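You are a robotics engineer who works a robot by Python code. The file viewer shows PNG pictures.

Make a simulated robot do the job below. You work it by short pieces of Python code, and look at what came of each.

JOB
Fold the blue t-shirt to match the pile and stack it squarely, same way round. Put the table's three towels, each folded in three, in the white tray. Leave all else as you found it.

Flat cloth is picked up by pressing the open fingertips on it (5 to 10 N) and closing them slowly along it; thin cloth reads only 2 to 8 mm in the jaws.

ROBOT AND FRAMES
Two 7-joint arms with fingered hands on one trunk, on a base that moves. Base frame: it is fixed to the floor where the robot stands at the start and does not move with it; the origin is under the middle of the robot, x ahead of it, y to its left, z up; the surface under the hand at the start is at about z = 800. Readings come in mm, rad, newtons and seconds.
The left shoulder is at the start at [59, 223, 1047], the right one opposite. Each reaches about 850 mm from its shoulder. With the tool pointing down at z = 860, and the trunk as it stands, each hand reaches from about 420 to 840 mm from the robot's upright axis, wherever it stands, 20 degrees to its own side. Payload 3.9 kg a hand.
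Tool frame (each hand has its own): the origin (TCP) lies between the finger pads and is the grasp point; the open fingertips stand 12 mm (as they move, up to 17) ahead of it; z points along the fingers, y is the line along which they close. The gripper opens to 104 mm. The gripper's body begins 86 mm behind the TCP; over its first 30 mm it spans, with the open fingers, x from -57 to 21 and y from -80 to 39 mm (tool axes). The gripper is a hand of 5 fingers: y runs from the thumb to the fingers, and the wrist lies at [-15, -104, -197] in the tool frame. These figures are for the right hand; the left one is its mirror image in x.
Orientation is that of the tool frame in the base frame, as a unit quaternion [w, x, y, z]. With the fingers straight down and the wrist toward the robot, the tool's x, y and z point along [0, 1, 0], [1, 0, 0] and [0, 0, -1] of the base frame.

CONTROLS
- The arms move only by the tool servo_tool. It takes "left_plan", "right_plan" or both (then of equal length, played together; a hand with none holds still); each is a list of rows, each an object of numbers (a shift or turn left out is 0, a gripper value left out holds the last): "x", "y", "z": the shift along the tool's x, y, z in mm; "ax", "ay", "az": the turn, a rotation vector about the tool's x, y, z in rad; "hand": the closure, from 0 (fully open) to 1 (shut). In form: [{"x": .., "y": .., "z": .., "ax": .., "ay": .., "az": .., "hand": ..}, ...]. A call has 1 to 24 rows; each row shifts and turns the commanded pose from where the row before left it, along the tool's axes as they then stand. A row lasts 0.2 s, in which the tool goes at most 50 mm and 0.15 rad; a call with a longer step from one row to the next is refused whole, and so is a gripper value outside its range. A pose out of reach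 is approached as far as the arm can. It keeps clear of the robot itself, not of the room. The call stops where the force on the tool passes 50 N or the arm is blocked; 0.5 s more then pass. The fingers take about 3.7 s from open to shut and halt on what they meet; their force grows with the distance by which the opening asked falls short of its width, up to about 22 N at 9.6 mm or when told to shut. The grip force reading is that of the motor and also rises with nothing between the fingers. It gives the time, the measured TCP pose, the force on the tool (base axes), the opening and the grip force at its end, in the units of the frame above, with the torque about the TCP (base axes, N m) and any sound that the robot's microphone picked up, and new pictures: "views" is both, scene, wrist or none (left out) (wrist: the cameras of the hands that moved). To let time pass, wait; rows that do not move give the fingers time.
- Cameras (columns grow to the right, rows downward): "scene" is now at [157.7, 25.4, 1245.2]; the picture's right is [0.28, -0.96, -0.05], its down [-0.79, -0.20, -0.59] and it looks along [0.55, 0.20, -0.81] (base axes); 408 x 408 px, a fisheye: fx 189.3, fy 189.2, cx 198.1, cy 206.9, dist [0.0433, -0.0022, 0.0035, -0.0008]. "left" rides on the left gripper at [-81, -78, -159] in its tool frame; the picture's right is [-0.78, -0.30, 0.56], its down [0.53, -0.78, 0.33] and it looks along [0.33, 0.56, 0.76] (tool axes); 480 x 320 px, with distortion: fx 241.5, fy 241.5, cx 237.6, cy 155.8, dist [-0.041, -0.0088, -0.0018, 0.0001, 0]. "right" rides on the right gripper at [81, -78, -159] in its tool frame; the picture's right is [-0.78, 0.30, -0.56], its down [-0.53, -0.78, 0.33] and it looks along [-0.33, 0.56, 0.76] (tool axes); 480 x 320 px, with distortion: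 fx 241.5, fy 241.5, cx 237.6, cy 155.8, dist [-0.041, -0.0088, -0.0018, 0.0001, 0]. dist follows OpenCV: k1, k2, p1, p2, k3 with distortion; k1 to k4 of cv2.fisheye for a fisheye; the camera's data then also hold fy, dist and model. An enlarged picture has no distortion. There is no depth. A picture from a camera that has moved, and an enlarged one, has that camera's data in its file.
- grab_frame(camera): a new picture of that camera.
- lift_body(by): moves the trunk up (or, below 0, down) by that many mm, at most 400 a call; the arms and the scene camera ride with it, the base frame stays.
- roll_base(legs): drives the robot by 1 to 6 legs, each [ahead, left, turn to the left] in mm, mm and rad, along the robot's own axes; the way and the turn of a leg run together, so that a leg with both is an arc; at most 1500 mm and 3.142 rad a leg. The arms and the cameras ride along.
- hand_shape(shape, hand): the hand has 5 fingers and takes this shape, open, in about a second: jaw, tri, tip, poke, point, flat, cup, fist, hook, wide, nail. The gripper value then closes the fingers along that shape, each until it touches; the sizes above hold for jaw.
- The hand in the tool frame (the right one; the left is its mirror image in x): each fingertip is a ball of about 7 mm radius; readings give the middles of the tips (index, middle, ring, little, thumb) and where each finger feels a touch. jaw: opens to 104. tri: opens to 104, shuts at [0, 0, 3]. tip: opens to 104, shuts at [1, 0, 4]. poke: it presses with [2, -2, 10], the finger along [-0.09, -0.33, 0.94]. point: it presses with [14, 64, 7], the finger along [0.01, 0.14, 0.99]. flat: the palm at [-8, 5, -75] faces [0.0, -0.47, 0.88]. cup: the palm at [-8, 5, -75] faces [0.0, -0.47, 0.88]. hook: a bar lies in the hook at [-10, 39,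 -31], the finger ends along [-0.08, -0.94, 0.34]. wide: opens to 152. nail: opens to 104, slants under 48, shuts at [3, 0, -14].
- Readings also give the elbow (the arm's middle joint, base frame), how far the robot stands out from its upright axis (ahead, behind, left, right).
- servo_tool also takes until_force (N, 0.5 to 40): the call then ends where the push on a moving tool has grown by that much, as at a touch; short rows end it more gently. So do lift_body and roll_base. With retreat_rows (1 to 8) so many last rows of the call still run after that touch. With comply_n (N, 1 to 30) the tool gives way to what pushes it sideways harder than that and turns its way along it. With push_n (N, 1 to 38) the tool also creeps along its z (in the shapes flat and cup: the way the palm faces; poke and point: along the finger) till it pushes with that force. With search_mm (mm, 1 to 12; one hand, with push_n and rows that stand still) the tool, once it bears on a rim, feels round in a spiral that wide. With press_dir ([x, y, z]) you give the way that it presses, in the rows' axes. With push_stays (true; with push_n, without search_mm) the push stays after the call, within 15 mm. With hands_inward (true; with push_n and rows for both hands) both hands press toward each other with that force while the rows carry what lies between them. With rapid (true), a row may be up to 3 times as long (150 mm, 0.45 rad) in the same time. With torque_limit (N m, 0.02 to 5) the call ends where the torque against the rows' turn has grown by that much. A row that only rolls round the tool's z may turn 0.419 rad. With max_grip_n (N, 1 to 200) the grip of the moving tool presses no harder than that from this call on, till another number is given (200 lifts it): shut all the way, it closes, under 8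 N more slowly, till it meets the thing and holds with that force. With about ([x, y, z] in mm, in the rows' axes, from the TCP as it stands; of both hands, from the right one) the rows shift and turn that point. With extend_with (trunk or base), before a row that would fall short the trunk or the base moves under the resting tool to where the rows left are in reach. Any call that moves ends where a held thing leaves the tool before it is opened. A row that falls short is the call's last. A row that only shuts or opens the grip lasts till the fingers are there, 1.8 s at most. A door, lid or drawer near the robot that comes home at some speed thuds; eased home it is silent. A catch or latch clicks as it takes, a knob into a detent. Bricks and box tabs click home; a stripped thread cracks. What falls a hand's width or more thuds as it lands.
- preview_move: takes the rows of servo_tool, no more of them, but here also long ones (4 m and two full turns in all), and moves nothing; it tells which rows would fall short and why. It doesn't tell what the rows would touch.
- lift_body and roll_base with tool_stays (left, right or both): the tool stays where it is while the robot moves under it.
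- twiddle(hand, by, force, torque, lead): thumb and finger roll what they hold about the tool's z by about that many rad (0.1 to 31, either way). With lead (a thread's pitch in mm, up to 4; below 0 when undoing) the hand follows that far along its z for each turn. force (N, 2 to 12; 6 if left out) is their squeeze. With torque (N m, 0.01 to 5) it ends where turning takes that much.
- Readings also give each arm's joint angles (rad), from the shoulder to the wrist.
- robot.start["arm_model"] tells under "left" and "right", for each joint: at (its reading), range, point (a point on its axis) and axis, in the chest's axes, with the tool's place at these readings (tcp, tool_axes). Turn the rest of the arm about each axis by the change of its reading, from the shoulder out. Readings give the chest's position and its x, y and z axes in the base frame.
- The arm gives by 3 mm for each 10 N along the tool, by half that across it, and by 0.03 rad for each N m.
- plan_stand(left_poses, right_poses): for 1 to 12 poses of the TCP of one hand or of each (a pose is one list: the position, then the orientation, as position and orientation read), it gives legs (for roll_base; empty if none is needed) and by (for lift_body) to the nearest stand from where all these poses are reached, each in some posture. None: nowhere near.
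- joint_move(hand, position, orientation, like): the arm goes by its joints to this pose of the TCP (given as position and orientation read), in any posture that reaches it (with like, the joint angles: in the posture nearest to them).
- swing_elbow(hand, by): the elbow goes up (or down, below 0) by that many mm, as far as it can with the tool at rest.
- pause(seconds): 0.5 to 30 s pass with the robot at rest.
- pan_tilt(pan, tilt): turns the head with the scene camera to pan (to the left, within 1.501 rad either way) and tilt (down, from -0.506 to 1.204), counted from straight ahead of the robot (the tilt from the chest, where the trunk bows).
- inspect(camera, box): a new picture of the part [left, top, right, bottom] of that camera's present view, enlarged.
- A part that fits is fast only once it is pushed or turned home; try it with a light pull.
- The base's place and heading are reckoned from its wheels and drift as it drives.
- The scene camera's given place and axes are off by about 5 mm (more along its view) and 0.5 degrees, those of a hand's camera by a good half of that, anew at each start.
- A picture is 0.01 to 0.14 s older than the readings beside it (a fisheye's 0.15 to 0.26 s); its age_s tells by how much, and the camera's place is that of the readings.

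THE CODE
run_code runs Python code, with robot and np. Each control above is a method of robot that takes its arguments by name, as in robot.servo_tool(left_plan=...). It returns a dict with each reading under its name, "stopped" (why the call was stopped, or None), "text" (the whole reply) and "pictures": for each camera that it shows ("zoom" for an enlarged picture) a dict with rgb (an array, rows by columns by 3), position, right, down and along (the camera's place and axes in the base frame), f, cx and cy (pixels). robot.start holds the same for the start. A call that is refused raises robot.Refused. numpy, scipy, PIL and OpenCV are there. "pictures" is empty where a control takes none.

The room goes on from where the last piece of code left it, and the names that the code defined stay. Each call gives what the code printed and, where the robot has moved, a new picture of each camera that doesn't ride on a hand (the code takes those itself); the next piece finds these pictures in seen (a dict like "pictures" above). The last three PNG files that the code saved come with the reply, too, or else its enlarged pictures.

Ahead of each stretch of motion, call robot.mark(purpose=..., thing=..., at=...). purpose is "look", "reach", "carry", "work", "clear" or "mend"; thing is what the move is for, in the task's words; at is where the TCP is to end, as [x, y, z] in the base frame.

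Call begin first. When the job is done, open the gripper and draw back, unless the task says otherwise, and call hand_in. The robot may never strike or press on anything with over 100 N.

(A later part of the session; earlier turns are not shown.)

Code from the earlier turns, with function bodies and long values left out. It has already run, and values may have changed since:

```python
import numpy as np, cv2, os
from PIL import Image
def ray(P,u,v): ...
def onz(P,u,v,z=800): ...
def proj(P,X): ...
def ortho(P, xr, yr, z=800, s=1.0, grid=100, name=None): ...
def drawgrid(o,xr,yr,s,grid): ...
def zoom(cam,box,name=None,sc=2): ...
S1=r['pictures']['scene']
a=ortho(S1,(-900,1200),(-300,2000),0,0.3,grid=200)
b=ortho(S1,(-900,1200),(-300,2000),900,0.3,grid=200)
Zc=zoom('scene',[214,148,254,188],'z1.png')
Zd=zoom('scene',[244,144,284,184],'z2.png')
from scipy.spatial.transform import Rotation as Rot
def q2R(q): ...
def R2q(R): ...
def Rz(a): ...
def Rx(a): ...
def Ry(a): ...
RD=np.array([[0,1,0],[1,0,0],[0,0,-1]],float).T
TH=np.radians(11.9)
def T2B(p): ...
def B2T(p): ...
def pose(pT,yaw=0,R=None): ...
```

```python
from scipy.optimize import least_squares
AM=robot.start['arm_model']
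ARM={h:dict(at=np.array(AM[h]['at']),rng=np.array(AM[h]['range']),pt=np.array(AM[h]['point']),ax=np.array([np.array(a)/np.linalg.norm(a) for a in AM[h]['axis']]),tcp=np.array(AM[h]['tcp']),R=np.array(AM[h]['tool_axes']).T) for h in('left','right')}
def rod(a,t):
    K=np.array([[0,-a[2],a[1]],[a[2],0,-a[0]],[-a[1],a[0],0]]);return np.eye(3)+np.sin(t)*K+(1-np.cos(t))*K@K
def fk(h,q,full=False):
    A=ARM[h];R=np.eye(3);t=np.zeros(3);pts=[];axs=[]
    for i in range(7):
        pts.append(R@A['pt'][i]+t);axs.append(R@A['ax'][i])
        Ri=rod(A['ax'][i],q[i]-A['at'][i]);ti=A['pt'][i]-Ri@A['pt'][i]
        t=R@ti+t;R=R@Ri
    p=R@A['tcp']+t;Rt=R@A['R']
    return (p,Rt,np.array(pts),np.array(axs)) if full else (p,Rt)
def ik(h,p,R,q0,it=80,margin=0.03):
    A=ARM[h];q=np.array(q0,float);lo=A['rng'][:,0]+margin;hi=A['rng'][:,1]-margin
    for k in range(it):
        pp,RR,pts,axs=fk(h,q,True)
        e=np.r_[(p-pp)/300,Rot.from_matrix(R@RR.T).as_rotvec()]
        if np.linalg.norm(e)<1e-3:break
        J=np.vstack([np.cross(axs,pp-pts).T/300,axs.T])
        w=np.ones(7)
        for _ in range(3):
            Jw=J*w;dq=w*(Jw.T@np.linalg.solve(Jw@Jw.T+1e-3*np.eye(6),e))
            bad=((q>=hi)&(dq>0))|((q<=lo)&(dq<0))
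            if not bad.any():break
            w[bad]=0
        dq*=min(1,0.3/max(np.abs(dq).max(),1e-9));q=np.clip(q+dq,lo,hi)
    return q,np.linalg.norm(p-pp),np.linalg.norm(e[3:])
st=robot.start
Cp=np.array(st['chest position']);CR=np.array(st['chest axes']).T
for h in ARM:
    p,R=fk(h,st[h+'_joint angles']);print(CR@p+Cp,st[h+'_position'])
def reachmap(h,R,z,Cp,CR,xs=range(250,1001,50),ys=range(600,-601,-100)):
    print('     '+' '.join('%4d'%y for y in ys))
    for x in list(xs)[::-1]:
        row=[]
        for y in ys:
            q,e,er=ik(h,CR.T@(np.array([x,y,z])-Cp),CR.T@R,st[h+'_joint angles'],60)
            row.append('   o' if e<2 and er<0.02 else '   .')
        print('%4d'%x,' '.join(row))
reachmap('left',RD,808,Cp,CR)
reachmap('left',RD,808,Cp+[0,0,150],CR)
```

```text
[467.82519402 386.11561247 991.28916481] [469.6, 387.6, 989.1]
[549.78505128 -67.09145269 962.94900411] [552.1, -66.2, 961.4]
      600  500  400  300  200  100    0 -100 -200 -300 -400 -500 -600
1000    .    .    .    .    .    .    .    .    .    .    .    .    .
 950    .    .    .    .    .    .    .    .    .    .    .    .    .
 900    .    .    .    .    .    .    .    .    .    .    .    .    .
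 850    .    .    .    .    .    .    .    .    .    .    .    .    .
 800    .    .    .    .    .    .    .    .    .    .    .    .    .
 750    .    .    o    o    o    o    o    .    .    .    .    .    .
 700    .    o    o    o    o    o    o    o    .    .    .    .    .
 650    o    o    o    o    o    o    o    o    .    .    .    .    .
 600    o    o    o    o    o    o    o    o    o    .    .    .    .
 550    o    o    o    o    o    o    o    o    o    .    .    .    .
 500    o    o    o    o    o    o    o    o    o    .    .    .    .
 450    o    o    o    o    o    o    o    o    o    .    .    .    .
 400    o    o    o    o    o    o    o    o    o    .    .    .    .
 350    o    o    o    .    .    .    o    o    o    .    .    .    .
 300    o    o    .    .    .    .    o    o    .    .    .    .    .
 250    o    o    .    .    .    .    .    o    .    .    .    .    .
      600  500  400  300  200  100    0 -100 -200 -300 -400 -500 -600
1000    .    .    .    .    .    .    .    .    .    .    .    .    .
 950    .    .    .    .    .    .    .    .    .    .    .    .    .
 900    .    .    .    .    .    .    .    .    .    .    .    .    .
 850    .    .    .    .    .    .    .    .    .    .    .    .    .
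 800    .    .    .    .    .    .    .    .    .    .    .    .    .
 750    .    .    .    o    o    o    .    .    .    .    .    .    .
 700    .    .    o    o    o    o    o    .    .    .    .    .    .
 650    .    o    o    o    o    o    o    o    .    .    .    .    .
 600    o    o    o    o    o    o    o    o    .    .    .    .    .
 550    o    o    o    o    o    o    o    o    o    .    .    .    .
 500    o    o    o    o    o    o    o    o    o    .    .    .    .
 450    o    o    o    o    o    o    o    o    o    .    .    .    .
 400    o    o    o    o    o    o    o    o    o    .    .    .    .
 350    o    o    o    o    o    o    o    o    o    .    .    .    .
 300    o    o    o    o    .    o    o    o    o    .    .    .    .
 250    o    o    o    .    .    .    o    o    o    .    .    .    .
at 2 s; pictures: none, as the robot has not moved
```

```python
LAST={}
def upd(r):
    for k,v in r.items():
        if k not in('pictures','text','stopped'): LAST[k]=v
    return r
upd(robot.start)
def brief(r):
    upd(r);s='t=%.1f stopped=%s'%(r['clock'],r['stopped'])
    for h in('left','right'):
        if h+'_position' in r:
            s+='\n %s T%s F%s gap %.1f grip %.1f'%(h,np.round(B2T(r[h+'_position']),1),r[h+'_wrist_force'],r[h+'_finger_gap'],r[h+'_finger_force'])
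    known=('clock','left_','right_','trunk','robot x','stands','chest','head')
    for l in r['text'].split('\n'):
        if (not l.startswith(known)) or 'touch' in l or 'feel' in l: s+='\n   '+l
    print(s);return r
def leg_to(XT,YT,headT):
    x,y,h=LAST['robot x, y, heading'];tgt=T2B([XT,YT,0]);d=tgt-np.array([x,y,0]);dt=TH+headT-h
    v=Rz(-(h+dt/2))@d/np.sinc(dt/2/np.pi)
    return [float(v[0]),float(v[1]),float(dt)]
robot.mark(purpose='reach',thing='blue t-shirt',at=[float(v) for v in T2B([497,425,810])])
r=brief(robot.lift_body(by=150))
r=brief(robot.roll_base(legs=[leg_to(-110,120,0)]))
r=brief(robot.pan_tilt(pan=0.15,tilt=0.75))
print(r['text'])
S2=r['pictures']['scene']
Image.fromarray(S2['rgb']).resize((1224,1224),Image.LANCZOS).save('s1.png')
```

```text
t=4.0 stopped=None
 left T[ 540.1  282.5 1138.2] F[-0.4, 0.0, 0.0] gap 103.7 grip 0.1
 right T[ 526.9 -178.6 1110.3] F[-0.1, -0.2, -0.1] gap 103.7 grip 0.1
t=6.2 stopped=None
 left T[ 358.2  506.3 1138.7] F[-0.2, 0.1, 0.0] gap 103.7 grip 0.0
 right T[ 443.    52.6 1111.3] F[-0.4, 0.2, -0.1] gap 103.7 grip 0.1
t=7.8 stopped=None
 left T[ 357.9  506.7 1138.8] F[-0.2, 0.1, 0.1] gap 103.7 grip 0.1
 right T[ 442.5   53.  1111.6] F[0.1, 0.1, 0.1] gap 103.7 grip 0.0
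clock: 7.8
left_position: [245.7, 569.6, 1138.8]
left_orientation: [0.001, 0.629, 0.778, -0.001]
left_wrist_force: [-0.2, 0.1, 0.1]
left_ft_torque: [-0.01, -0.01, -0.01]
left_finger_gap: 103.7
left_finger_force: 0.1
left_shape: jaw
left_fingertips: [[-6.2, 58.0, 3.4], [10.9, 58.7, 3.4], [27.8, 60.0, -0.7], [42.6, 56.3, -18.6], [0.4, -58.9, 1.4]]
left_joint angles: [1.028, 1.077, -0.368, 1.847, 1.138, -1.724, 0.421]
left_elbow: [-80.0, 622.0, 1138.0]
right_position: [422.1, 143.1, 1111.6]
right_orientation: [0.001, 0.627, 0.779, 0.0]
right_wrist_force: [0.1, 0.1, 0.1]
right_ft_torque: [-0.02, 0.02, 0.0]
right_finger_gap: 103.7
right_finger_force: 0.0
right_shape: jaw
right_fingertips: [[6.0, 58.0, 3.3], [-11.4, 59.4, 4.7], [-28.7, 59.3, -0.4], [-42.7, 56.5, -19.0], [0.1, -59.1, 2.1]]
right_joint angles: [1.703, 0.454, -1.408, 1.618, -2.051, 1.51, -2.005]
right_elbow: [251.0, -183.0, 1246.0]
trunk travel left (down, up): [-322.0, 69.0]
robot x, y, heading: [-131.4, 87.3, 0.211]
stands out: [630.0, 350.0, 590.0, 420.0]
chest position: [-154.5, 88.1, 1208.2]
chest axes: [[0.9774, 0.2105, -0.0201], [-0.2106, 0.9776, -0.0014], [0.0193, 0.0056, 0.9998]]
head pan, tilt: [0.148, 0.75]
at 8 s; pictures: scene, s1.png
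```

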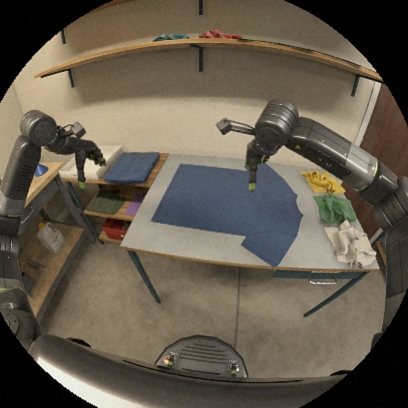

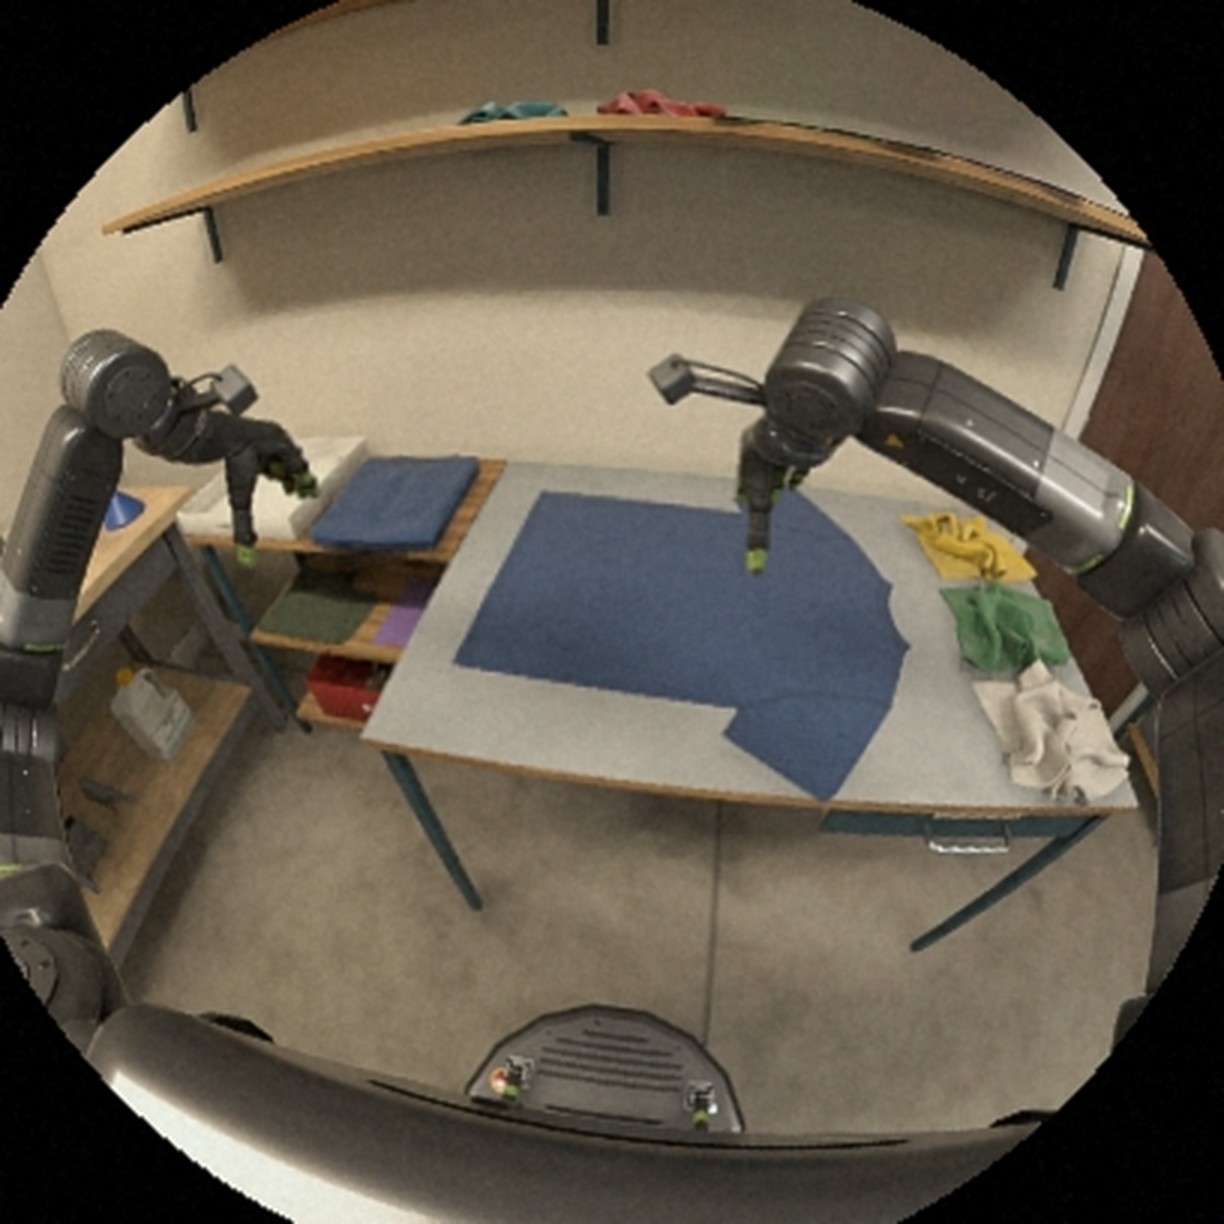

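```python
def toT(P):
    Q=dict(P)
    for k in('position','right','down','along'):Q[k]=B2T(P[k])
    return Q
def mosaic(Ps,xr,yr,z=800,s=1.0,grid=50,name=None):
    xs=xr[1]-np.arange(int((xr[1]-xr[0])*s))/s;ys=yr[1]-np.arange(int((yr[1]-yr[0])*s))/s
    Y,X=np.meshgrid(ys,xs);G=np.stack([X,Y,np.full_like(X,z)],-1)
    acc=np.zeros(X.shape+(3,));W=np.zeros(X.shape)
    for P in Ps:
        u,v=proj(toT(P),G);H,Wd=P['rgb'].shape[:2]
        w=np.clip(np.minimum(np.minimum(u,Wd-1-u),np.minimum(v,H-1-v)),0,30)*(P['f']/200)**4
        o=cv2.remap(np.ascontiguousarray(P['rgb']),u.astype(np.float32),v.astype(np.float32),cv2.INTER_CUBIC)
        acc+=o*w[...,None];W+=w
    o=(acc/np.maximum(W,1e-9)[...,None]).astype(np.uint8)
    raw=o
    if grid:o=drawgrid(o,xr,yr,s,grid)
    if name:Image.fromarray(o).save(name)
    return raw
def zoomat(ptsT,name=None,cam='scene',P=None,pad=2,sc=2):
    P=P or robot.grab_frame(camera=cam)['pictures'][cam]
    u,v=proj(toT(P),np.array(ptsT,float));H,W=P['rgb'].shape[:2]
    box=[max(0,u.min()-pad),max(0,v.min()-pad),min(W,u.max()+pad),min(H,v.max()+pad)]
    return zoom(cam,box,name,sc)
def scan(xr,yr,z=800,nx=2,ny=3):
    P=robot.grab_frame(camera='scene')['pictures']['scene'];out=[P]
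    xs=np.linspace(*xr,nx+1);ys=np.linspace(*yr,ny+1)
    for i in range(nx):
        for j in range(ny):
            try: out.append(zoomat([[x,y,z] for x in xs[i:i+2] for y in ys[j:j+2]],P=P,pad=3))
            except robot.Refused as e: print('refused',e)
    return out
Zp2=zoom('scene',[100,140,172,195],'z1.png',2.5)
Zp3=zoom('scene',[120,142,164,172],'z2.png',2.5)
M2=scan((300,1130),(-680,560),nx=3,ny=4)
_=mosaic(M2,(280,1150),(-700,600),800,1.1,name='o1.png')
```

```text
at 8 s; pictures: z1.png, z2.png, o1.png
```

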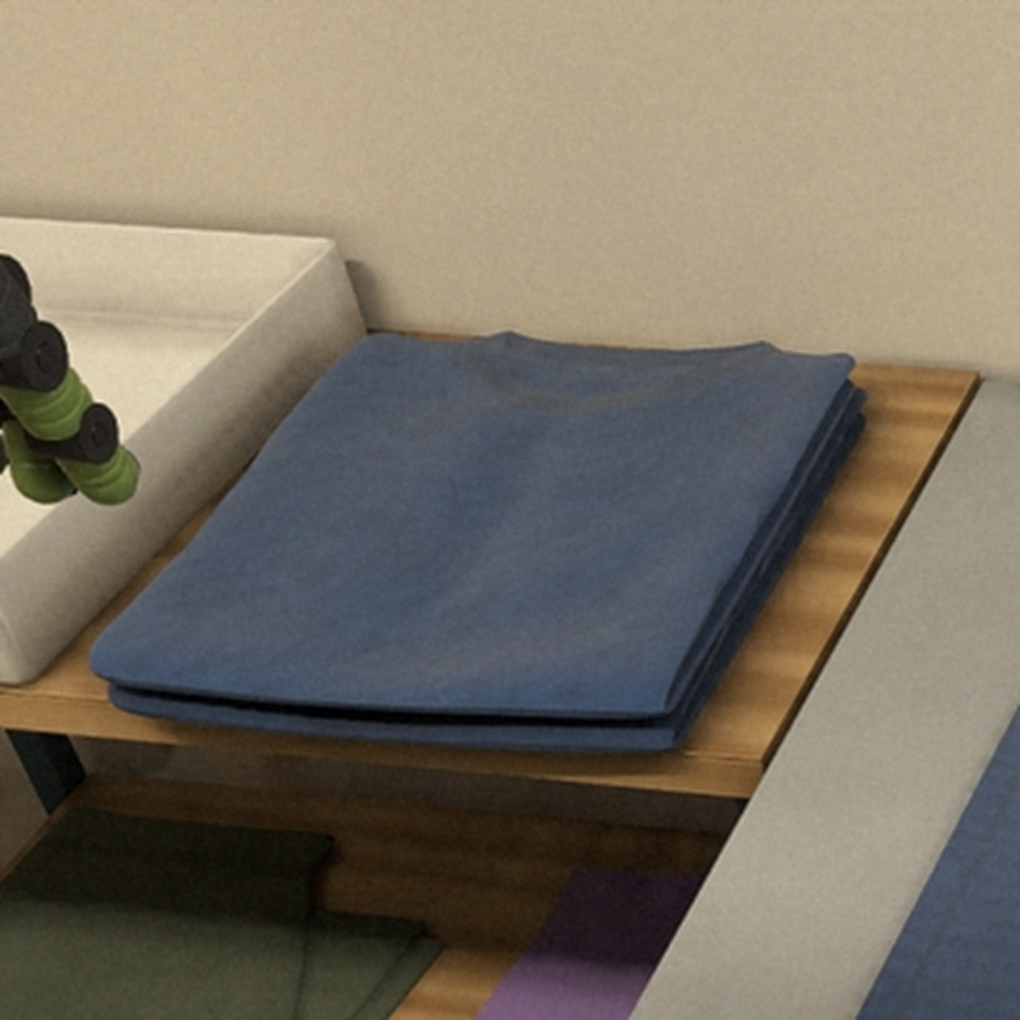

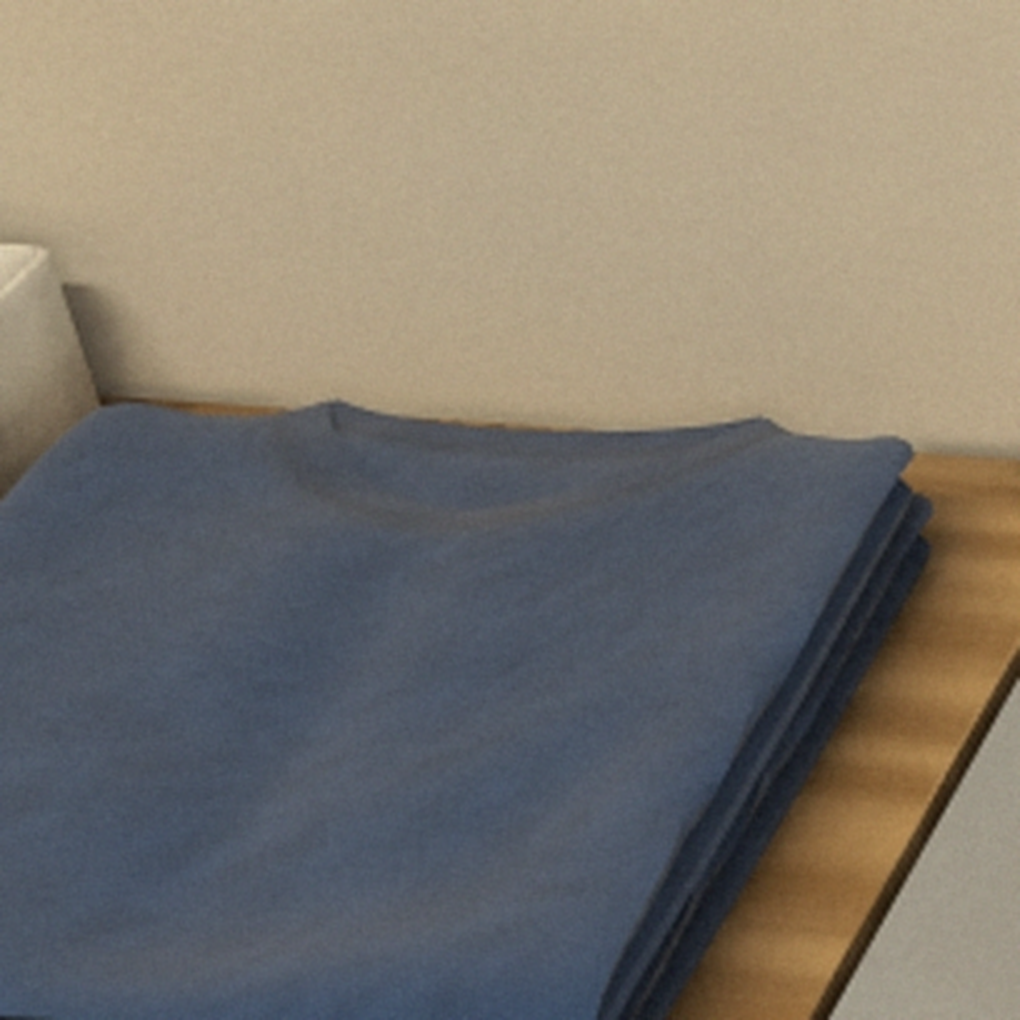

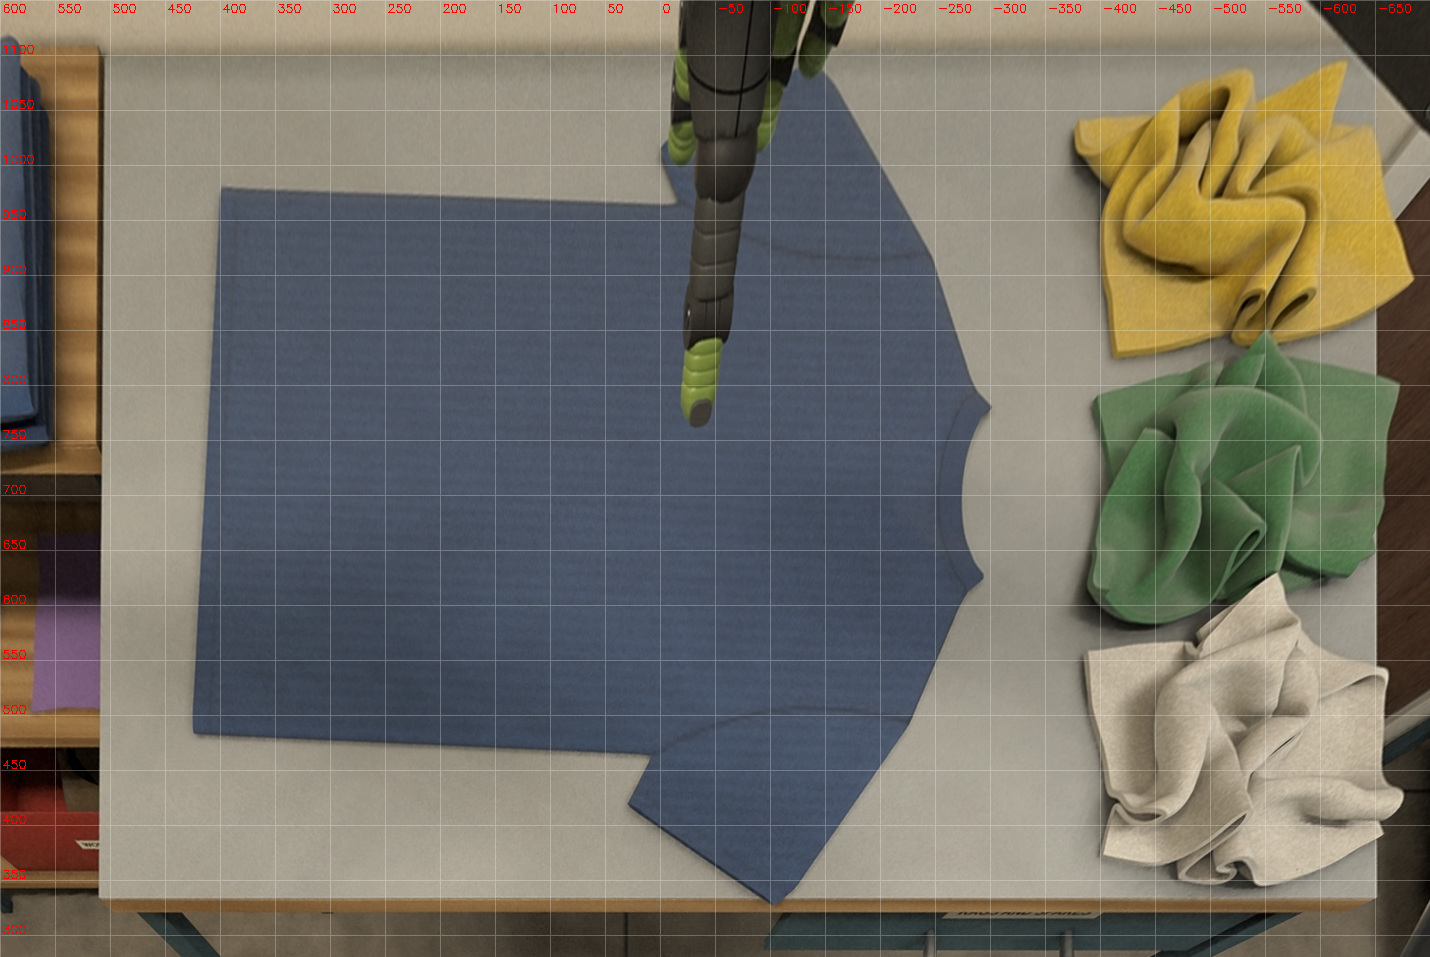

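```python
def tri(obs):
    A=np.zeros((3,3));b=np.zeros(3);L=[]
    for P,u,v in obs:
        w=ray(P,u,v);o=np.array(P['position']);M=np.eye(3)-np.outer(w,w);A+=M;b+=M@o;L.append((M,o))
    X=np.linalg.solve(A,b);return np.round(B2T(X),1),[round(float(np.linalg.norm(M@(X-o))),1) for M,o in L]
def px(P,u,v,sc): return (P,(u+.5)/sc-.5,(v+.5)/sc-.5)
def onT(o,z): return np.round(B2T(onz(*o,z)),1)
print('shelf FR',tri([px(Zd,350,708,2),px(Zp2,765,765,2.5)]))
print('pile top FR',tri([px(Zd,232,580,2),px(Zp2,668,710,2.5)]))
print('pile top FL',tri([px(Zc,128,290,2),px(Zp2,92,662,2.5)]))
print('pile top BL',tri([px(Zd,170,30,2),px(Zp2,372,335,2.5)]))
for z in (800,830):
  print(z,[onT(px(Zp2,u,v,2.5),z) for u,v in[(668,712),(92,665),(368,336),(853,356),(510,333),(765,343),(765,765),(978,372),(680,750),(110,705)]])
Zp4=zoom('scene',[55,135,125,190],'z1.png',2.5)
Mp=scan((650,1150),(480,1300),nx=2,ny=3)
_=mosaic(Mp,(600,1200),(450,1400),830,1.4,name='o1.png')
```

```text
shelf FR (array([736. , 504.7, 808.6]), [2.2, 2.2])
pile top FR (array([731.2, 541.6, 837.4]), [2.0, 2.0])
pile top FL (array([764.5, 844.6, 803. ]), [2.2, 2.2])
pile top BL (array([1025.9,  817.4,  842.4]), [2.3, 2.3])
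800 [array([774.8, 566.6, 800. ]), array([769.6, 848.5, 800. ]), array([1096.7,  868.1,  800. ]), array([1115.4,  585.5,  800. ]), array([1112.4,  788.9,  800. ]), array([1122.7,  639.9,  800. ]), array([743.2, 509.3, 800. ]), array([1107.9,  510.6,  800. ]), array([748. , 550.8, 800. ]), array([741.2, 823. , 800. ])]
830 [array([736.2, 545.5, 830. ]), array([731.2, 813.8, 830. ]), array([1042.5,  832.5,  830. ]), array([1060.3,  563.6,  830. ]), array([1057.4,  757.1,  830. ]), array([1067.3,  615.3,  830. ]), array([706.1, 491.1, 830. ]), array([1053.1,  492.3,  830. ]), array([710.7, 530.5, 830. ]), array([704.2, 789.6, 830. ])]
at 8 s; pictures: z1.png, o1.png
```

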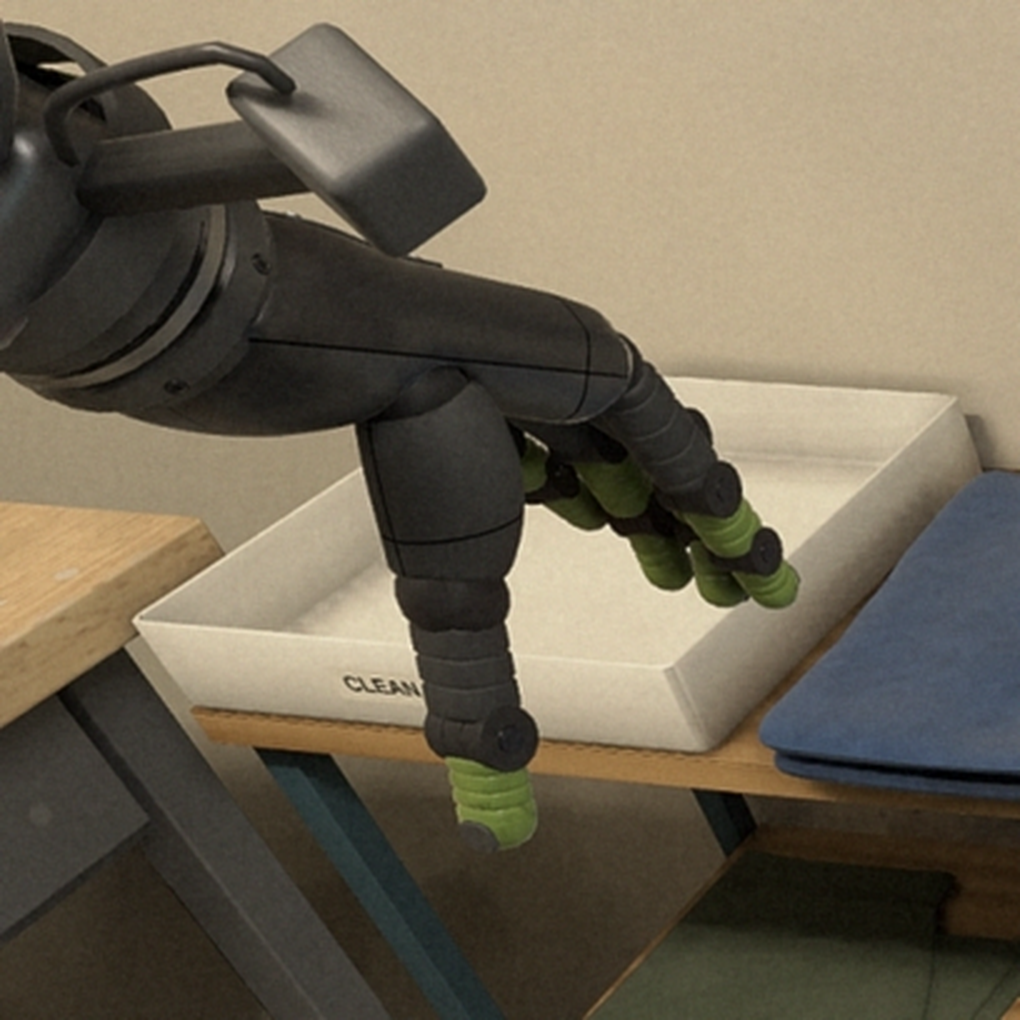

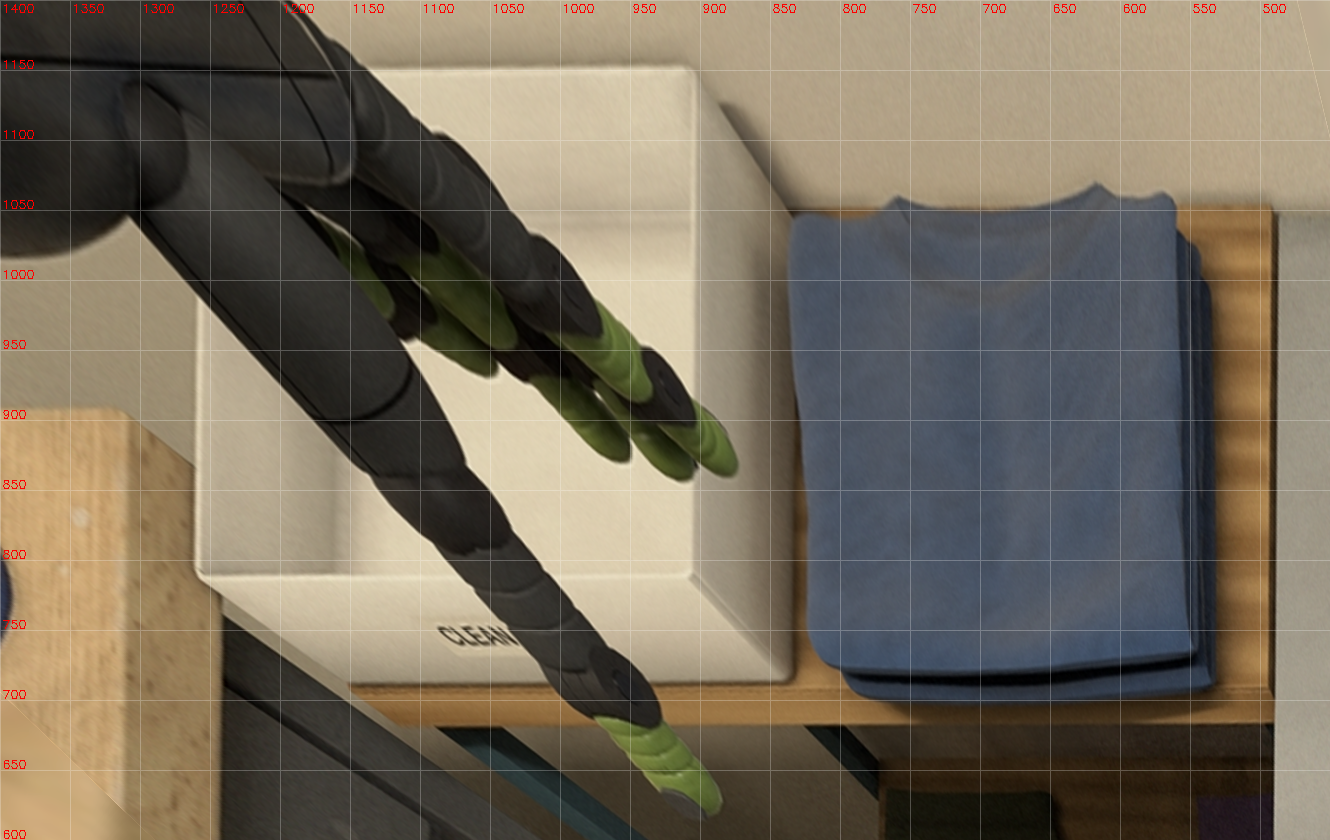

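```python
def chestT():
    return B2T(LAST['chest position']),Rz(-TH)@np.array(LAST['chest axes']).T
def OR(yaw=0,pitch=0,roll=0):
    # degrees; yaw about vertical, then world-Y pitch (+: fingers point toward -X), then world-X roll
    return Rx(np.radians(roll))@Ry(np.radians(pitch))@Rz(np.radians(yaw))@RD
def rmap(h,R,z,xs,ys,C=None):
    Cp,CR=C or chestT()
    print('     '+' '.join('%4d'%y for y in ys))
    for x in list(xs)[::-1]:
        row=[]
        for y in ys:
            q,e,er=ik(h,CR.T@(np.array([x,y,z])-Cp),CR.T@R,LAST[h+'_joint angles'],80)
            row.append('   o' if e<2 and er<0.02 else '   .')
        print('%4d'%x,' '.join(row))
def xrange_(h,R,y,z,C=None):
    Cp,CR=C or chestT();ok=[]
    for x in np.arange(100,1000,20)+int(Cp[0]//10*10):
        q,e,er=ik(h,CR.T@(np.array([x,y,z])-Cp),CR.T@R,LAST[h+'_joint angles'],80)
        if e<2 and er<0.02: ok.append(int(x))
    return (ok[0],ok[-1],len(ok)*20-20-(ok[-1]-ok[0])) if ok else None
print(chestT()[0])
for yaw in (0,30,45,60,75,90):
    for pitch in (-30,0,30):
        print(yaw,pitch,'L',xrange_('left',OR(-yaw,pitch),385,810),'R',xrange_('right',OR(yaw,pitch),-100,810))
```

```text
[-133.01304946  118.06518823 1208.2       ]
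0 -30 L (40, 640, 0) R (660, 660, 0)
0 0 L (140, 600, 0) R (280, 600, 0)
0 30 L (60, 500, 0) R (80, 500, 0)
30 -30 L (-20, 620, 0) R (400, 640, 0)
30 0 L (60, 560, 0) R (120, 480, 0)
30 30 L (0, 460, 0) R (20, 320, 0)
45 -30 L (-40, 620, 0) R (340, 620, 0)
45 0 L (0, 540, 0) R (80, 380, 0)
45 30 L (-40, 440, 0) R (-20, 140, 0)
60 -30 L (-40, 600, 0) R (300, 600, 0)
60 0 L (-40, 520, 0) R (40, 260, 0)
60 30 L (-40, 420, 0) R None
75 -30 L (-40, 580, 0) R (300, 580, 0)
75 0 L (-40, 480, 0) R None
75 30 L (-40, 380, 0) R None
90 -30 L (-40, 560, 0) R (300, 560, 0)
90 0 L (-40, 460, 0) R None
90 30 L (-40, 360, 0) R None
at 8 s; pictures: none, as the robot has not moved
```

```python
def xrange_(h,R,y,z,C=None,q0=None):
    Cp,CR=C or chestT();ok=[]
    for x in np.arange(100,1000,20)+int(Cp[0]//10*10):
        q,e,er=ik(h,CR.T@(np.array([x,y,z])-Cp),CR.T@R,LAST[h+'_joint angles'] if q0 is None else q0,80)
        if e<2 and er<0.02: ok.append(int(x))
    return (ok[0],ok[-1],len(ok)*20-20-(ok[-1]-ok[0])) if ok else None
QN=np.array([1.03,1.08,-0.37,1.85,1.14,-1.72,0.42])
C0=(np.array([-110+23.5,120,1053.6]),Ry(0.174))
for C in (None,C0):
  for yaw in (-45,0,30,45,60,75,90):
    print(yaw,'L',[xrange_('left',OR(-yaw,pitch),385,810,C) for pitch in(0,)],'Rnat',[xrange_('right',OR(yaw,pitch),-100,810,C,QN) for pitch in(-30,0,30)],'Rflip',xrange_('right',OR(yaw,0),-100,810,C))
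Cp,CR=chestT()
for yaw in(0,45,90):
    print(np.round(ik('right',CR.T@(np.array([360,-100,810])-Cp),CR.T@OR(yaw),QN)[0],2),np.round(ik('left',CR.T@(np.array([490,385,810])-Cp),CR.T@OR(-yaw),QN)[0],2))
```

```text
-45 L [(120, 580, 0)] Rnat [(-20, 640, 0), (120, 580, 0), (20, 480, 0)] Rflip (120, 580, 0)
0 L [(140, 600, 0)] Rnat [(100, 660, 0), (160, 600, 0), (80, 500, 0)] Rflip (280, 600, 0)
30 L [(60, 560, 0)] Rnat [(20, 640, 0), (120, 580, 0), (40, 480, 0)] Rflip (120, 480, 0)
45 L [(0, 540, 0)] Rnat [(0, 620, 0), (80, 560, 0), (-20, 460, 0)] Rflip (80, 380, 0)
60 L [(-40, 520, 0)] Rnat [(-20, 600, 0), (40, 520, 0), (-40, 420, 0)] Rflip (40, 260, 0)
75 L [(-40, 480, 0)] Rnat [(-40, 580, 0), (20, 500, 0), (-40, 400, 0)] Rflip None
90 L [(-40, 460, 0)] Rnat [(-40, 560, 0), (-20, 480, 0), (-40, 360, 0)] Rflip None
-45 L [(290, 650, 0)] Rnat [(330, 730, 0), (270, 650, 0), (170, 550, 0)] Rflip (270, 650, 0)
0 L [(290, 670, 0)] Rnat [(350, 750, 0), (310, 670, 0), (190, 570, 0)] Rflip (310, 670, 0)
30 L [(250, 650, 0)] Rnat [(330, 730, 0), (270, 650, 0), (170, 550, 0)] Rflip (270, 530, 0)
45 L [(230, 630, 0)] Rnat [(310, 710, 0), (250, 630, 0), (150, 530, 0)] Rflip (250, 370, 0)
60 L [(190, 590, 0)] Rnat [(290, 690, 0), (210, 610, 0), (110, 510, 0)] Rflip None
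75 L [(150, 570, 0)] Rnat [(270, 670, 0), (190, 570, 0), (90, 470, 0)] Rflip None
90 L [(130, 550, 0)] Rnat [(250, 650, 0), (170, 550, 0), (50, 450, 0)] Rflip None
[ 0.45  0.72 -0.72  1.89  0.36 -1.23  0.81] [ 0.73  0.56 -0.71  1.3   0.55 -1.04  0.46]
[ 0.49  0.78 -0.64  1.7   1.06 -1.01 -0.28] [ 0.85  0.54 -0.66  0.98  1.24 -1.05 -0.76]
[ 0.69  0.65 -0.67  1.34  1.48 -1.39 -1.26] [ 1.13  0.34 -0.73  0.36  1.43 -1.48 -1.77]
at 8 s; pictures: none, as the robot has not moved
```

```python
from scipy.interpolate import PchipInterpolator,CubicSpline
from scipy.spatial.transform import Slerp
def cur(h): return B2T(LAST[h+'_position']),Rz(-TH)@q2R(LAST[h+'_orientation'])
GR={'left':0.0,'right':0.0}
def gv(gap): return float(np.clip(1-gap/104,0,1))
def rows_from(h,poses,start=None):
    p,R=start or cur(h);rows=[]
    for (pn,Rn,g) in poses:
        d=R.T@(pn-p);w=Rot.from_matrix(R.T@Rn).as_rotvec()
        row=dict(x=d[0],y=d[1],z=d[2],ax=w[0],ay=w[1],az=w[2])
        row={k:round(float(v),4) for k,v in row.items()}
        if g is not None: row['hand']=round(float(np.clip(g,0,1)),4)
        rows.append(row);p,R=pn,Rn
    return rows
def build(W,v=40,w=0.13,n=None,knots=None,ease=0.6):
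    # W: {hand:[(p,R or None,g or None),...]} same count for both
    P={};RR={};G={}
    for h,wp in W.items():
        p,R=cur(h);g=GR[h];P[h]=[p];RR[h]=[R];G[h]=[g]
        for a in wp:
            a=list(a)+[None]*(3-len(a))
            P[h].append(P[h][-1] if a[0] is None else np.array(a[0],float));RR[h].append(RR[h][-1] if a[1] is None else a[1]);G[h].append(G[h][-1] if a[2] is None else a[2])
    m=len(next(iter(P.values())))
    if knots is None:
        seg=[max(max(np.linalg.norm(P[h][i+1]-P[h][i])/v,Rot.from_matrix(RR[h][i].T@RR[h][i+1]).magnitude()/w,abs(G[h][i+1]-G[h][i])/0.06,0.3) for h in W) for i in range(m-1)]
        knots=np.r_[0,np.cumsum(seg)]
    knots=np.array(knots,float);tot=knots[-1];knots=knots/tot
    F={h:(PchipInterpolator(knots,np.array(P[h])),Slerp(knots,Rot.from_matrix(np.array(RR[h])))) for h in W}
    N=n or max(2,int(np.ceil(tot)))
    while True:
        t=np.arange(1,N+1)/N;s=np.clip((1-ease)*t+ease*(3*t**2-2*t**3),0,1)
        poses={h:[(F[h][0](x),F[h][1](x).as_matrix(),float(np.interp(x,knots,G[h])) if np.ptp(G[h])>1e-6 else None) for x in s] for h in W}
        rows={h:rows_from(h,poses[h]) for h in W}
        ms=max(np.linalg.norm([r['x'],r['y'],r['z']]) for h in W for r in rows[h]);mw=max(np.linalg.norm([r['ax'],r['ay'],r['az']]) for h in W for r in rows[h])
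        if ms<=min(49,v*1.2) and mw<=min(0.148,w*1.15):break
        N+=1
    return rows,poses,{h:G[h][-1] for h in W}
def preview(rows):
    n=len(next(iter(rows.values())))
    if n>24:
        out={}
        for h,rw in rows.items():
            p,R=cur(h);ps=[]
            for r_ in rw:
                p=p+R@np.array([r_['x'],r_['y'],r_['z']]);R=R@Rot.from_rotvec([r_['ax'],r_['ay'],r_['az']]).as_matrix();ps.append((p,R,None))
            out[h]=rows_from(h,[ps[i] for i in np.round(np.linspace(0,n-1,24)).astype(int)])
        rows=out
    r=robot.preview_move(**{h+'_plan':rows[h] for h in rows});return r['text']
def play(rows,quiet=False,**kw):
    n=len(next(iter(rows.values())));k=int(np.ceil(n/24));b=np.round(np.linspace(0,n,k+1)).astype(int)
    for i in range(k):
        r=robot.servo_tool(**{h+'_plan':rows[h][b[i]:b[i+1]] for h in rows},**kw);upd(r)
        for h in rows:
            for rw in rows[h][b[i]:b[i+1]]:
                if 'hand' in rw: GR[h]=rw['hand']
        if r['stopped']:break
    if not quiet or r['stopped']: brief(r)
    return r
def go(L=None,R=None,dry=False,v=40,w=0.13,n=None,knots=None,ease=0.6,**kw):
    W={}
    if L:W['left']=L
    if R:W['right']=R
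    rows,poses,g=build(W,v,w,n,knots,ease)
    if dry: print(len(next(iter(rows.values()))),'rows:',preview(rows));return
    return play(rows,**kw)
def mark(purpose,thing,pT): robot.mark(purpose=purpose,thing=thing,at=[round(float(v),1) for v in T2B(pT)])
def jmove(h,pT,RT,like=None):
    kw={} if like is None else dict(like=[float(v) for v in like])
    return brief(robot.joint_move(hand=h,position=[float(v) for v in T2B(pT)],orientation=R2q(Rz(TH)@RT),**kw))
mark('reach','blue t-shirt',[366,-78,810])
r=brief(robot.roll_base(legs=[leg_to(-35,120,0)]))
go(L=[([497,385,880],OR(-85),gv(45))],dry=True)
try:
    r=jmove('right',[366,-78,930],OR(56),[0.55,0.75,-0.65,1.7,1.15,-1.05,-0.5]);print(r['right_joint angles'])
except robot.Refused as e: print('refused',e)
```

```text
t=9.6 stopped=None
 left T[ 433.1  513.3 1139.5] F[-0.5, 0.0, 0.1] gap 103.7 grip 0.2
 right T[ 517.    59.7 1111.9] F[0.3, -0.4, -0.3] gap 103.7 grip 0.0
14 rows: every row is in reach
left fingertips at the last pose, as now bent (base frame): [[418.0, 421.0, 878.0], [434.0, 425.0, 877.0], [451.0, 429.0, 881.0], [464.0, 436.0, 900.0], [390.0, 535.0, 879.0]]
t=15.1 stopped=None
 left T[ 433.2  513.1 1139.3] F[-0.3, 0.1, -0.1] gap 103.7 grip 0.1
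 right T[366.4 -77.4 930.4] F[0.0, -0.2, -0.3] gap 103.7 grip 0.1
[0.546, 0.955, -0.543, 2.072, 1.274, -1.241, -0.223]
at 15 s; pictures: scene
```

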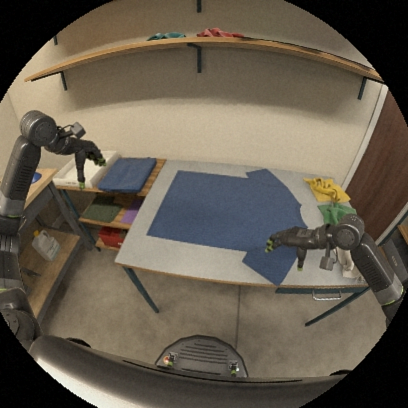

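```python
mark('reach','blue t-shirt',[500,383,850])
r=go(L=[([492,400,950],OR(-70),gv(55)),([500,383,850],OR(-88),gv(45))],R=[([366,-78,880],OR(56),gv(55)),([366,-78,850],OR(56),gv(45))],views='wrist')
print(r['left_fingertips'],r['right_fingertips'])
PL=r['pictures']['left'];PR=r['pictures']['right']
def tipsT(h):
    p,R=cur(h);return np.array([p+R@np.array(t) for t in LAST[h+'_fingertips']])
def handview(h,half=120,z=800,s=3,c=None,grid=20,P=None):
    P=P or robot.grab_frame(camera=h)['pictures'][h];p,R=cur(h);c=p if c is None else c
    xr=(round(c[0]-half),round(c[0]+half));yr=(round(c[1]-half),round(c[1]+half))
    o=drawgrid(mosaic([P],xr,yr,z,s,None),xr,yr,s,grid)
    for t in tipsT(h): cv2.circle(o,(int((yr[1]-t[1])*s),int((xr[1]-t[0])*s)),int(7*s),(255,0,255),1)
    return o
Image.fromarray(np.hstack([handview('left'),handview('right')])).save('o1.png')
Image.fromarray(np.hstack([PL['rgb'],PR['rgb']])).resize((1440,480)).save('w.png')
```

```text
t=18.9 stopped=None
 left T[500.  382.4 850.6] F[-0.4, -0.4, 0.3] gap 44.8 grip 0.0
 right T[366.5 -79.  849.5] F[0.1, 0.0, 0.1] gap 44.5 grip 0.1
   left joints allow a turn about the tool's z of: [0.698, -4.189]
   right joints allow a turn about the tool's z of: [2.269, -3.142]
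[[-5.8, 28.8, 3.6], [11.0, 29.7, 4.0], [27.0, 30.1, 0.6], [42.1, 32.3, -12.4], [-0.2, -31.0, 2.7]] [[6.1, 29.8, 4.2], [-11.0, 28.8, 4.1], [-27.1, 30.8, 0.0], [-43.1, 32.2, -12.4], [-0.8, -30.0, 3.2]]
at 19 s; pictures: scene, o1.png, w.png
```

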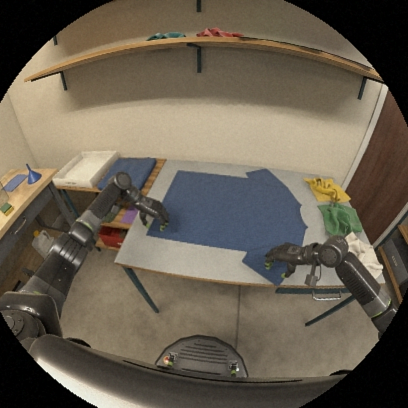

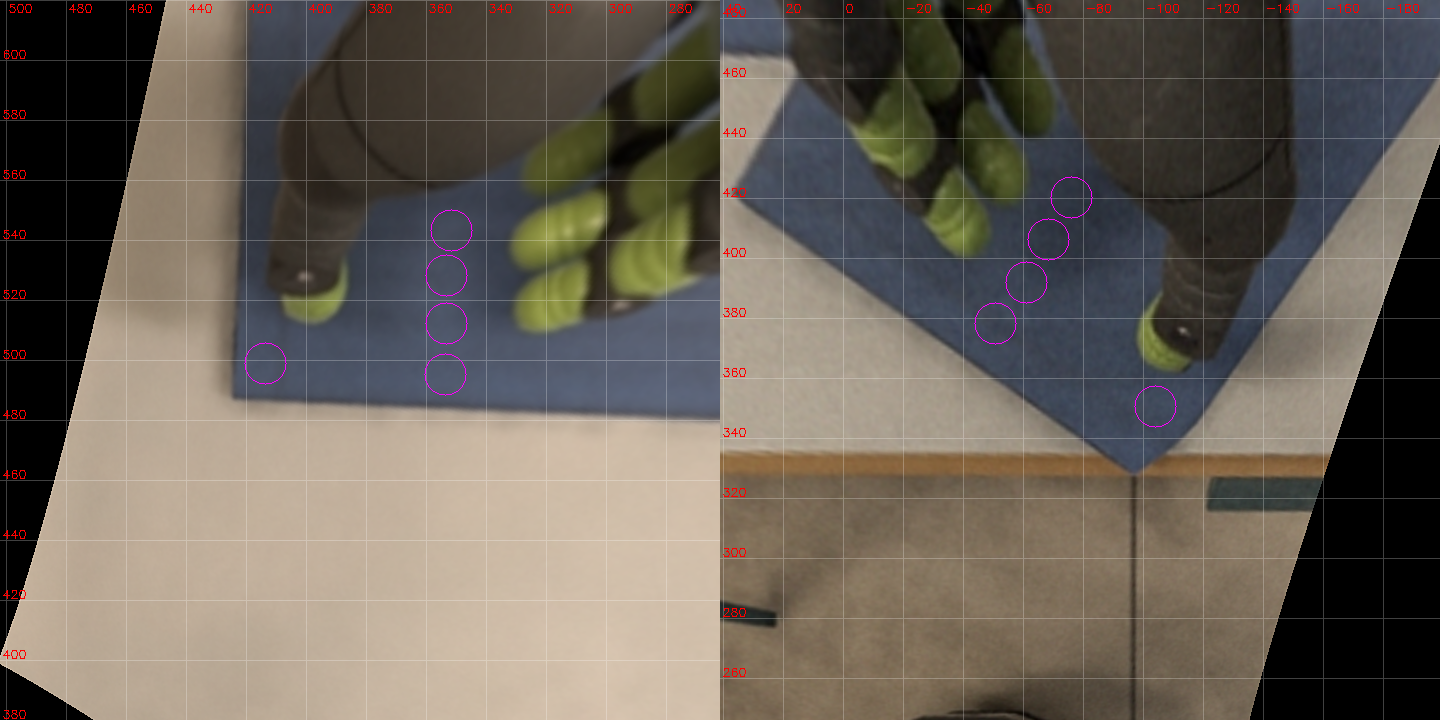

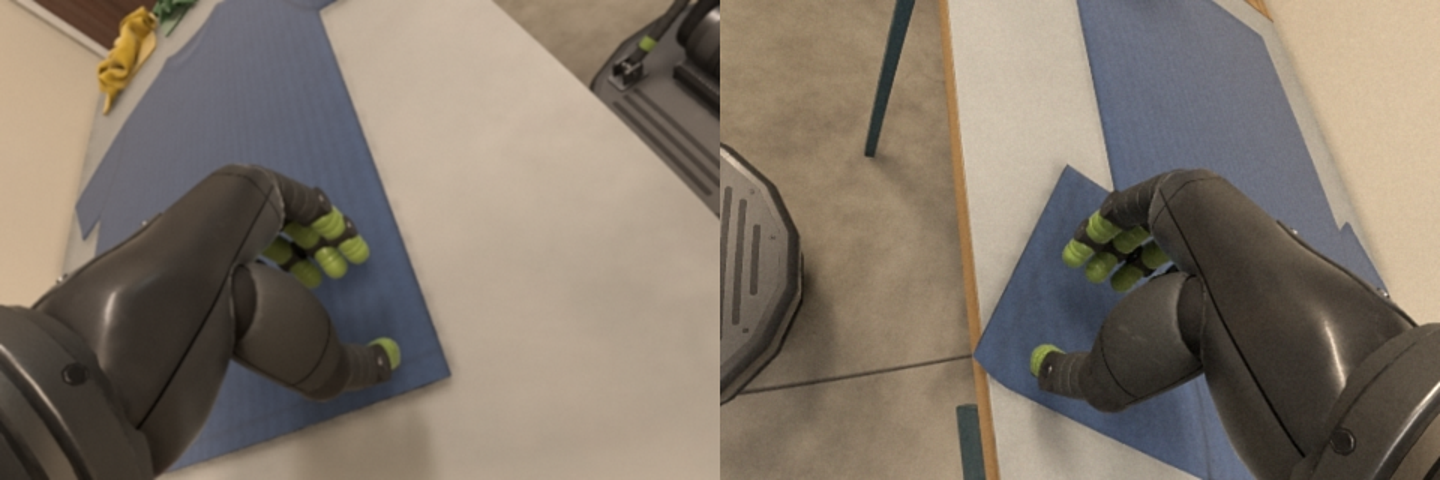

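```python
mark('reach','blue t-shirt',[502,380,812])
r=go(L=[([502,380,822],OR(-88))],R=[([365.5,-75,822],OR(56))],v=15)
still=[{} for _ in range(6)]
still=[{'x':0.0} for _ in range(6)]
r=brief(robot.servo_tool(left_plan=still,right_plan=still,push_n=7))
print(r['text'])
```

```text
t=20.0 stopped=None
 left T[501.5 380.  822.6] F[-0.4, -0.3, 0.2] gap 44.8 grip 0.1
 right T[365.7 -74.7 821.8] F[-0.1, -0.3, 0.0] gap 44.5 grip 0.1
   left joints allow a turn about the tool's z of: [0.524, -4.014]
   right joints allow a turn about the tool's z of: [2.269, -3.142]
t=21.7 stopped=None
 left T[501.7 379.6 813.1] F[-0.1, -0.5, 6.7] gap 44.8 grip 0.1
 right T[365.5 -74.7 813. ] F[-0.7, -0.4, 7.2] gap 44.8 grip 0.1
   left joints allow a turn about the tool's z of: [0.524, -4.014]
   right joints allow a turn about the tool's z of: [2.443, -3.142]
clock: 21.7
left_position: [412.6, 474.9, 813.1]
left_orientation: [0.001, 0.993, 0.121, 0.002]
left_wrist_force: [-0.1, -0.5, 6.7]
left_mean force: [-0.39, 0.18, 3.31]
left_ft_torque: [0.02, -0.08, 0.01]
left_finger_gap: 44.8
left_finger_force: 0.1
left_shape: jaw
left_fingertips: [[-5.8, 28.8, 3.6], [11.2, 29.4, 3.1], [27.0, 30.1, 0.6], [42.1, 32.3, -12.4], [1.0, -29.9, 3.2]]
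left_joint angles: [0.878, 0.515, -0.63, 0.901, 1.429, -1.473, -1.484]
left_elbow: [103.0, 532.0, 1031.0]
right_position: [373.0, 2.3, 813.0]
right_orientation: [0.005, 0.195, 0.981, 0.0]
right_wrist_force: [-0.7, -0.4, 7.2]
right_mean force: [-0.32, -0.25, 3.58]
right_ft_torque: [-0.05, 0.01, -0.04]
right_finger_gap: 44.8
right_finger_force: 0.1
right_shape: jaw
right_fingertips: [[6.1, 29.8, 4.2], [-11.0, 28.8, 4.1], [-27.1, 30.8, 0.0], [-43.1, 32.2, -12.4], [-0.8, -30.0, 3.2]]
right_joint angles: [0.358, 0.88, -0.635, 1.915, 1.105, -1.002, -0.363]
right_elbow: [139.0, -322.0, 1008.0]
left joints allow a turn about the tool's z of: [0.524, -4.014]
right joints allow a turn about the tool's z of: [2.443, -3.142]
trunk travel left (down, up): [-323.0, 69.0]
robot x, y, heading: [-60.6, 115.4, 0.216]
stands out: [600.0, 350.0, 450.0, 550.0]
chest position: [-84.0, 108.9, 1208.7]
chest axes: [[0.9777, 0.2092, -0.0181], [-0.2092, 0.9779, 0.0001], [0.0177, 0.0037, 0.9998]]
head pan, tilt: [0.148, 0.75]
at 22 s; pictures: scene
```

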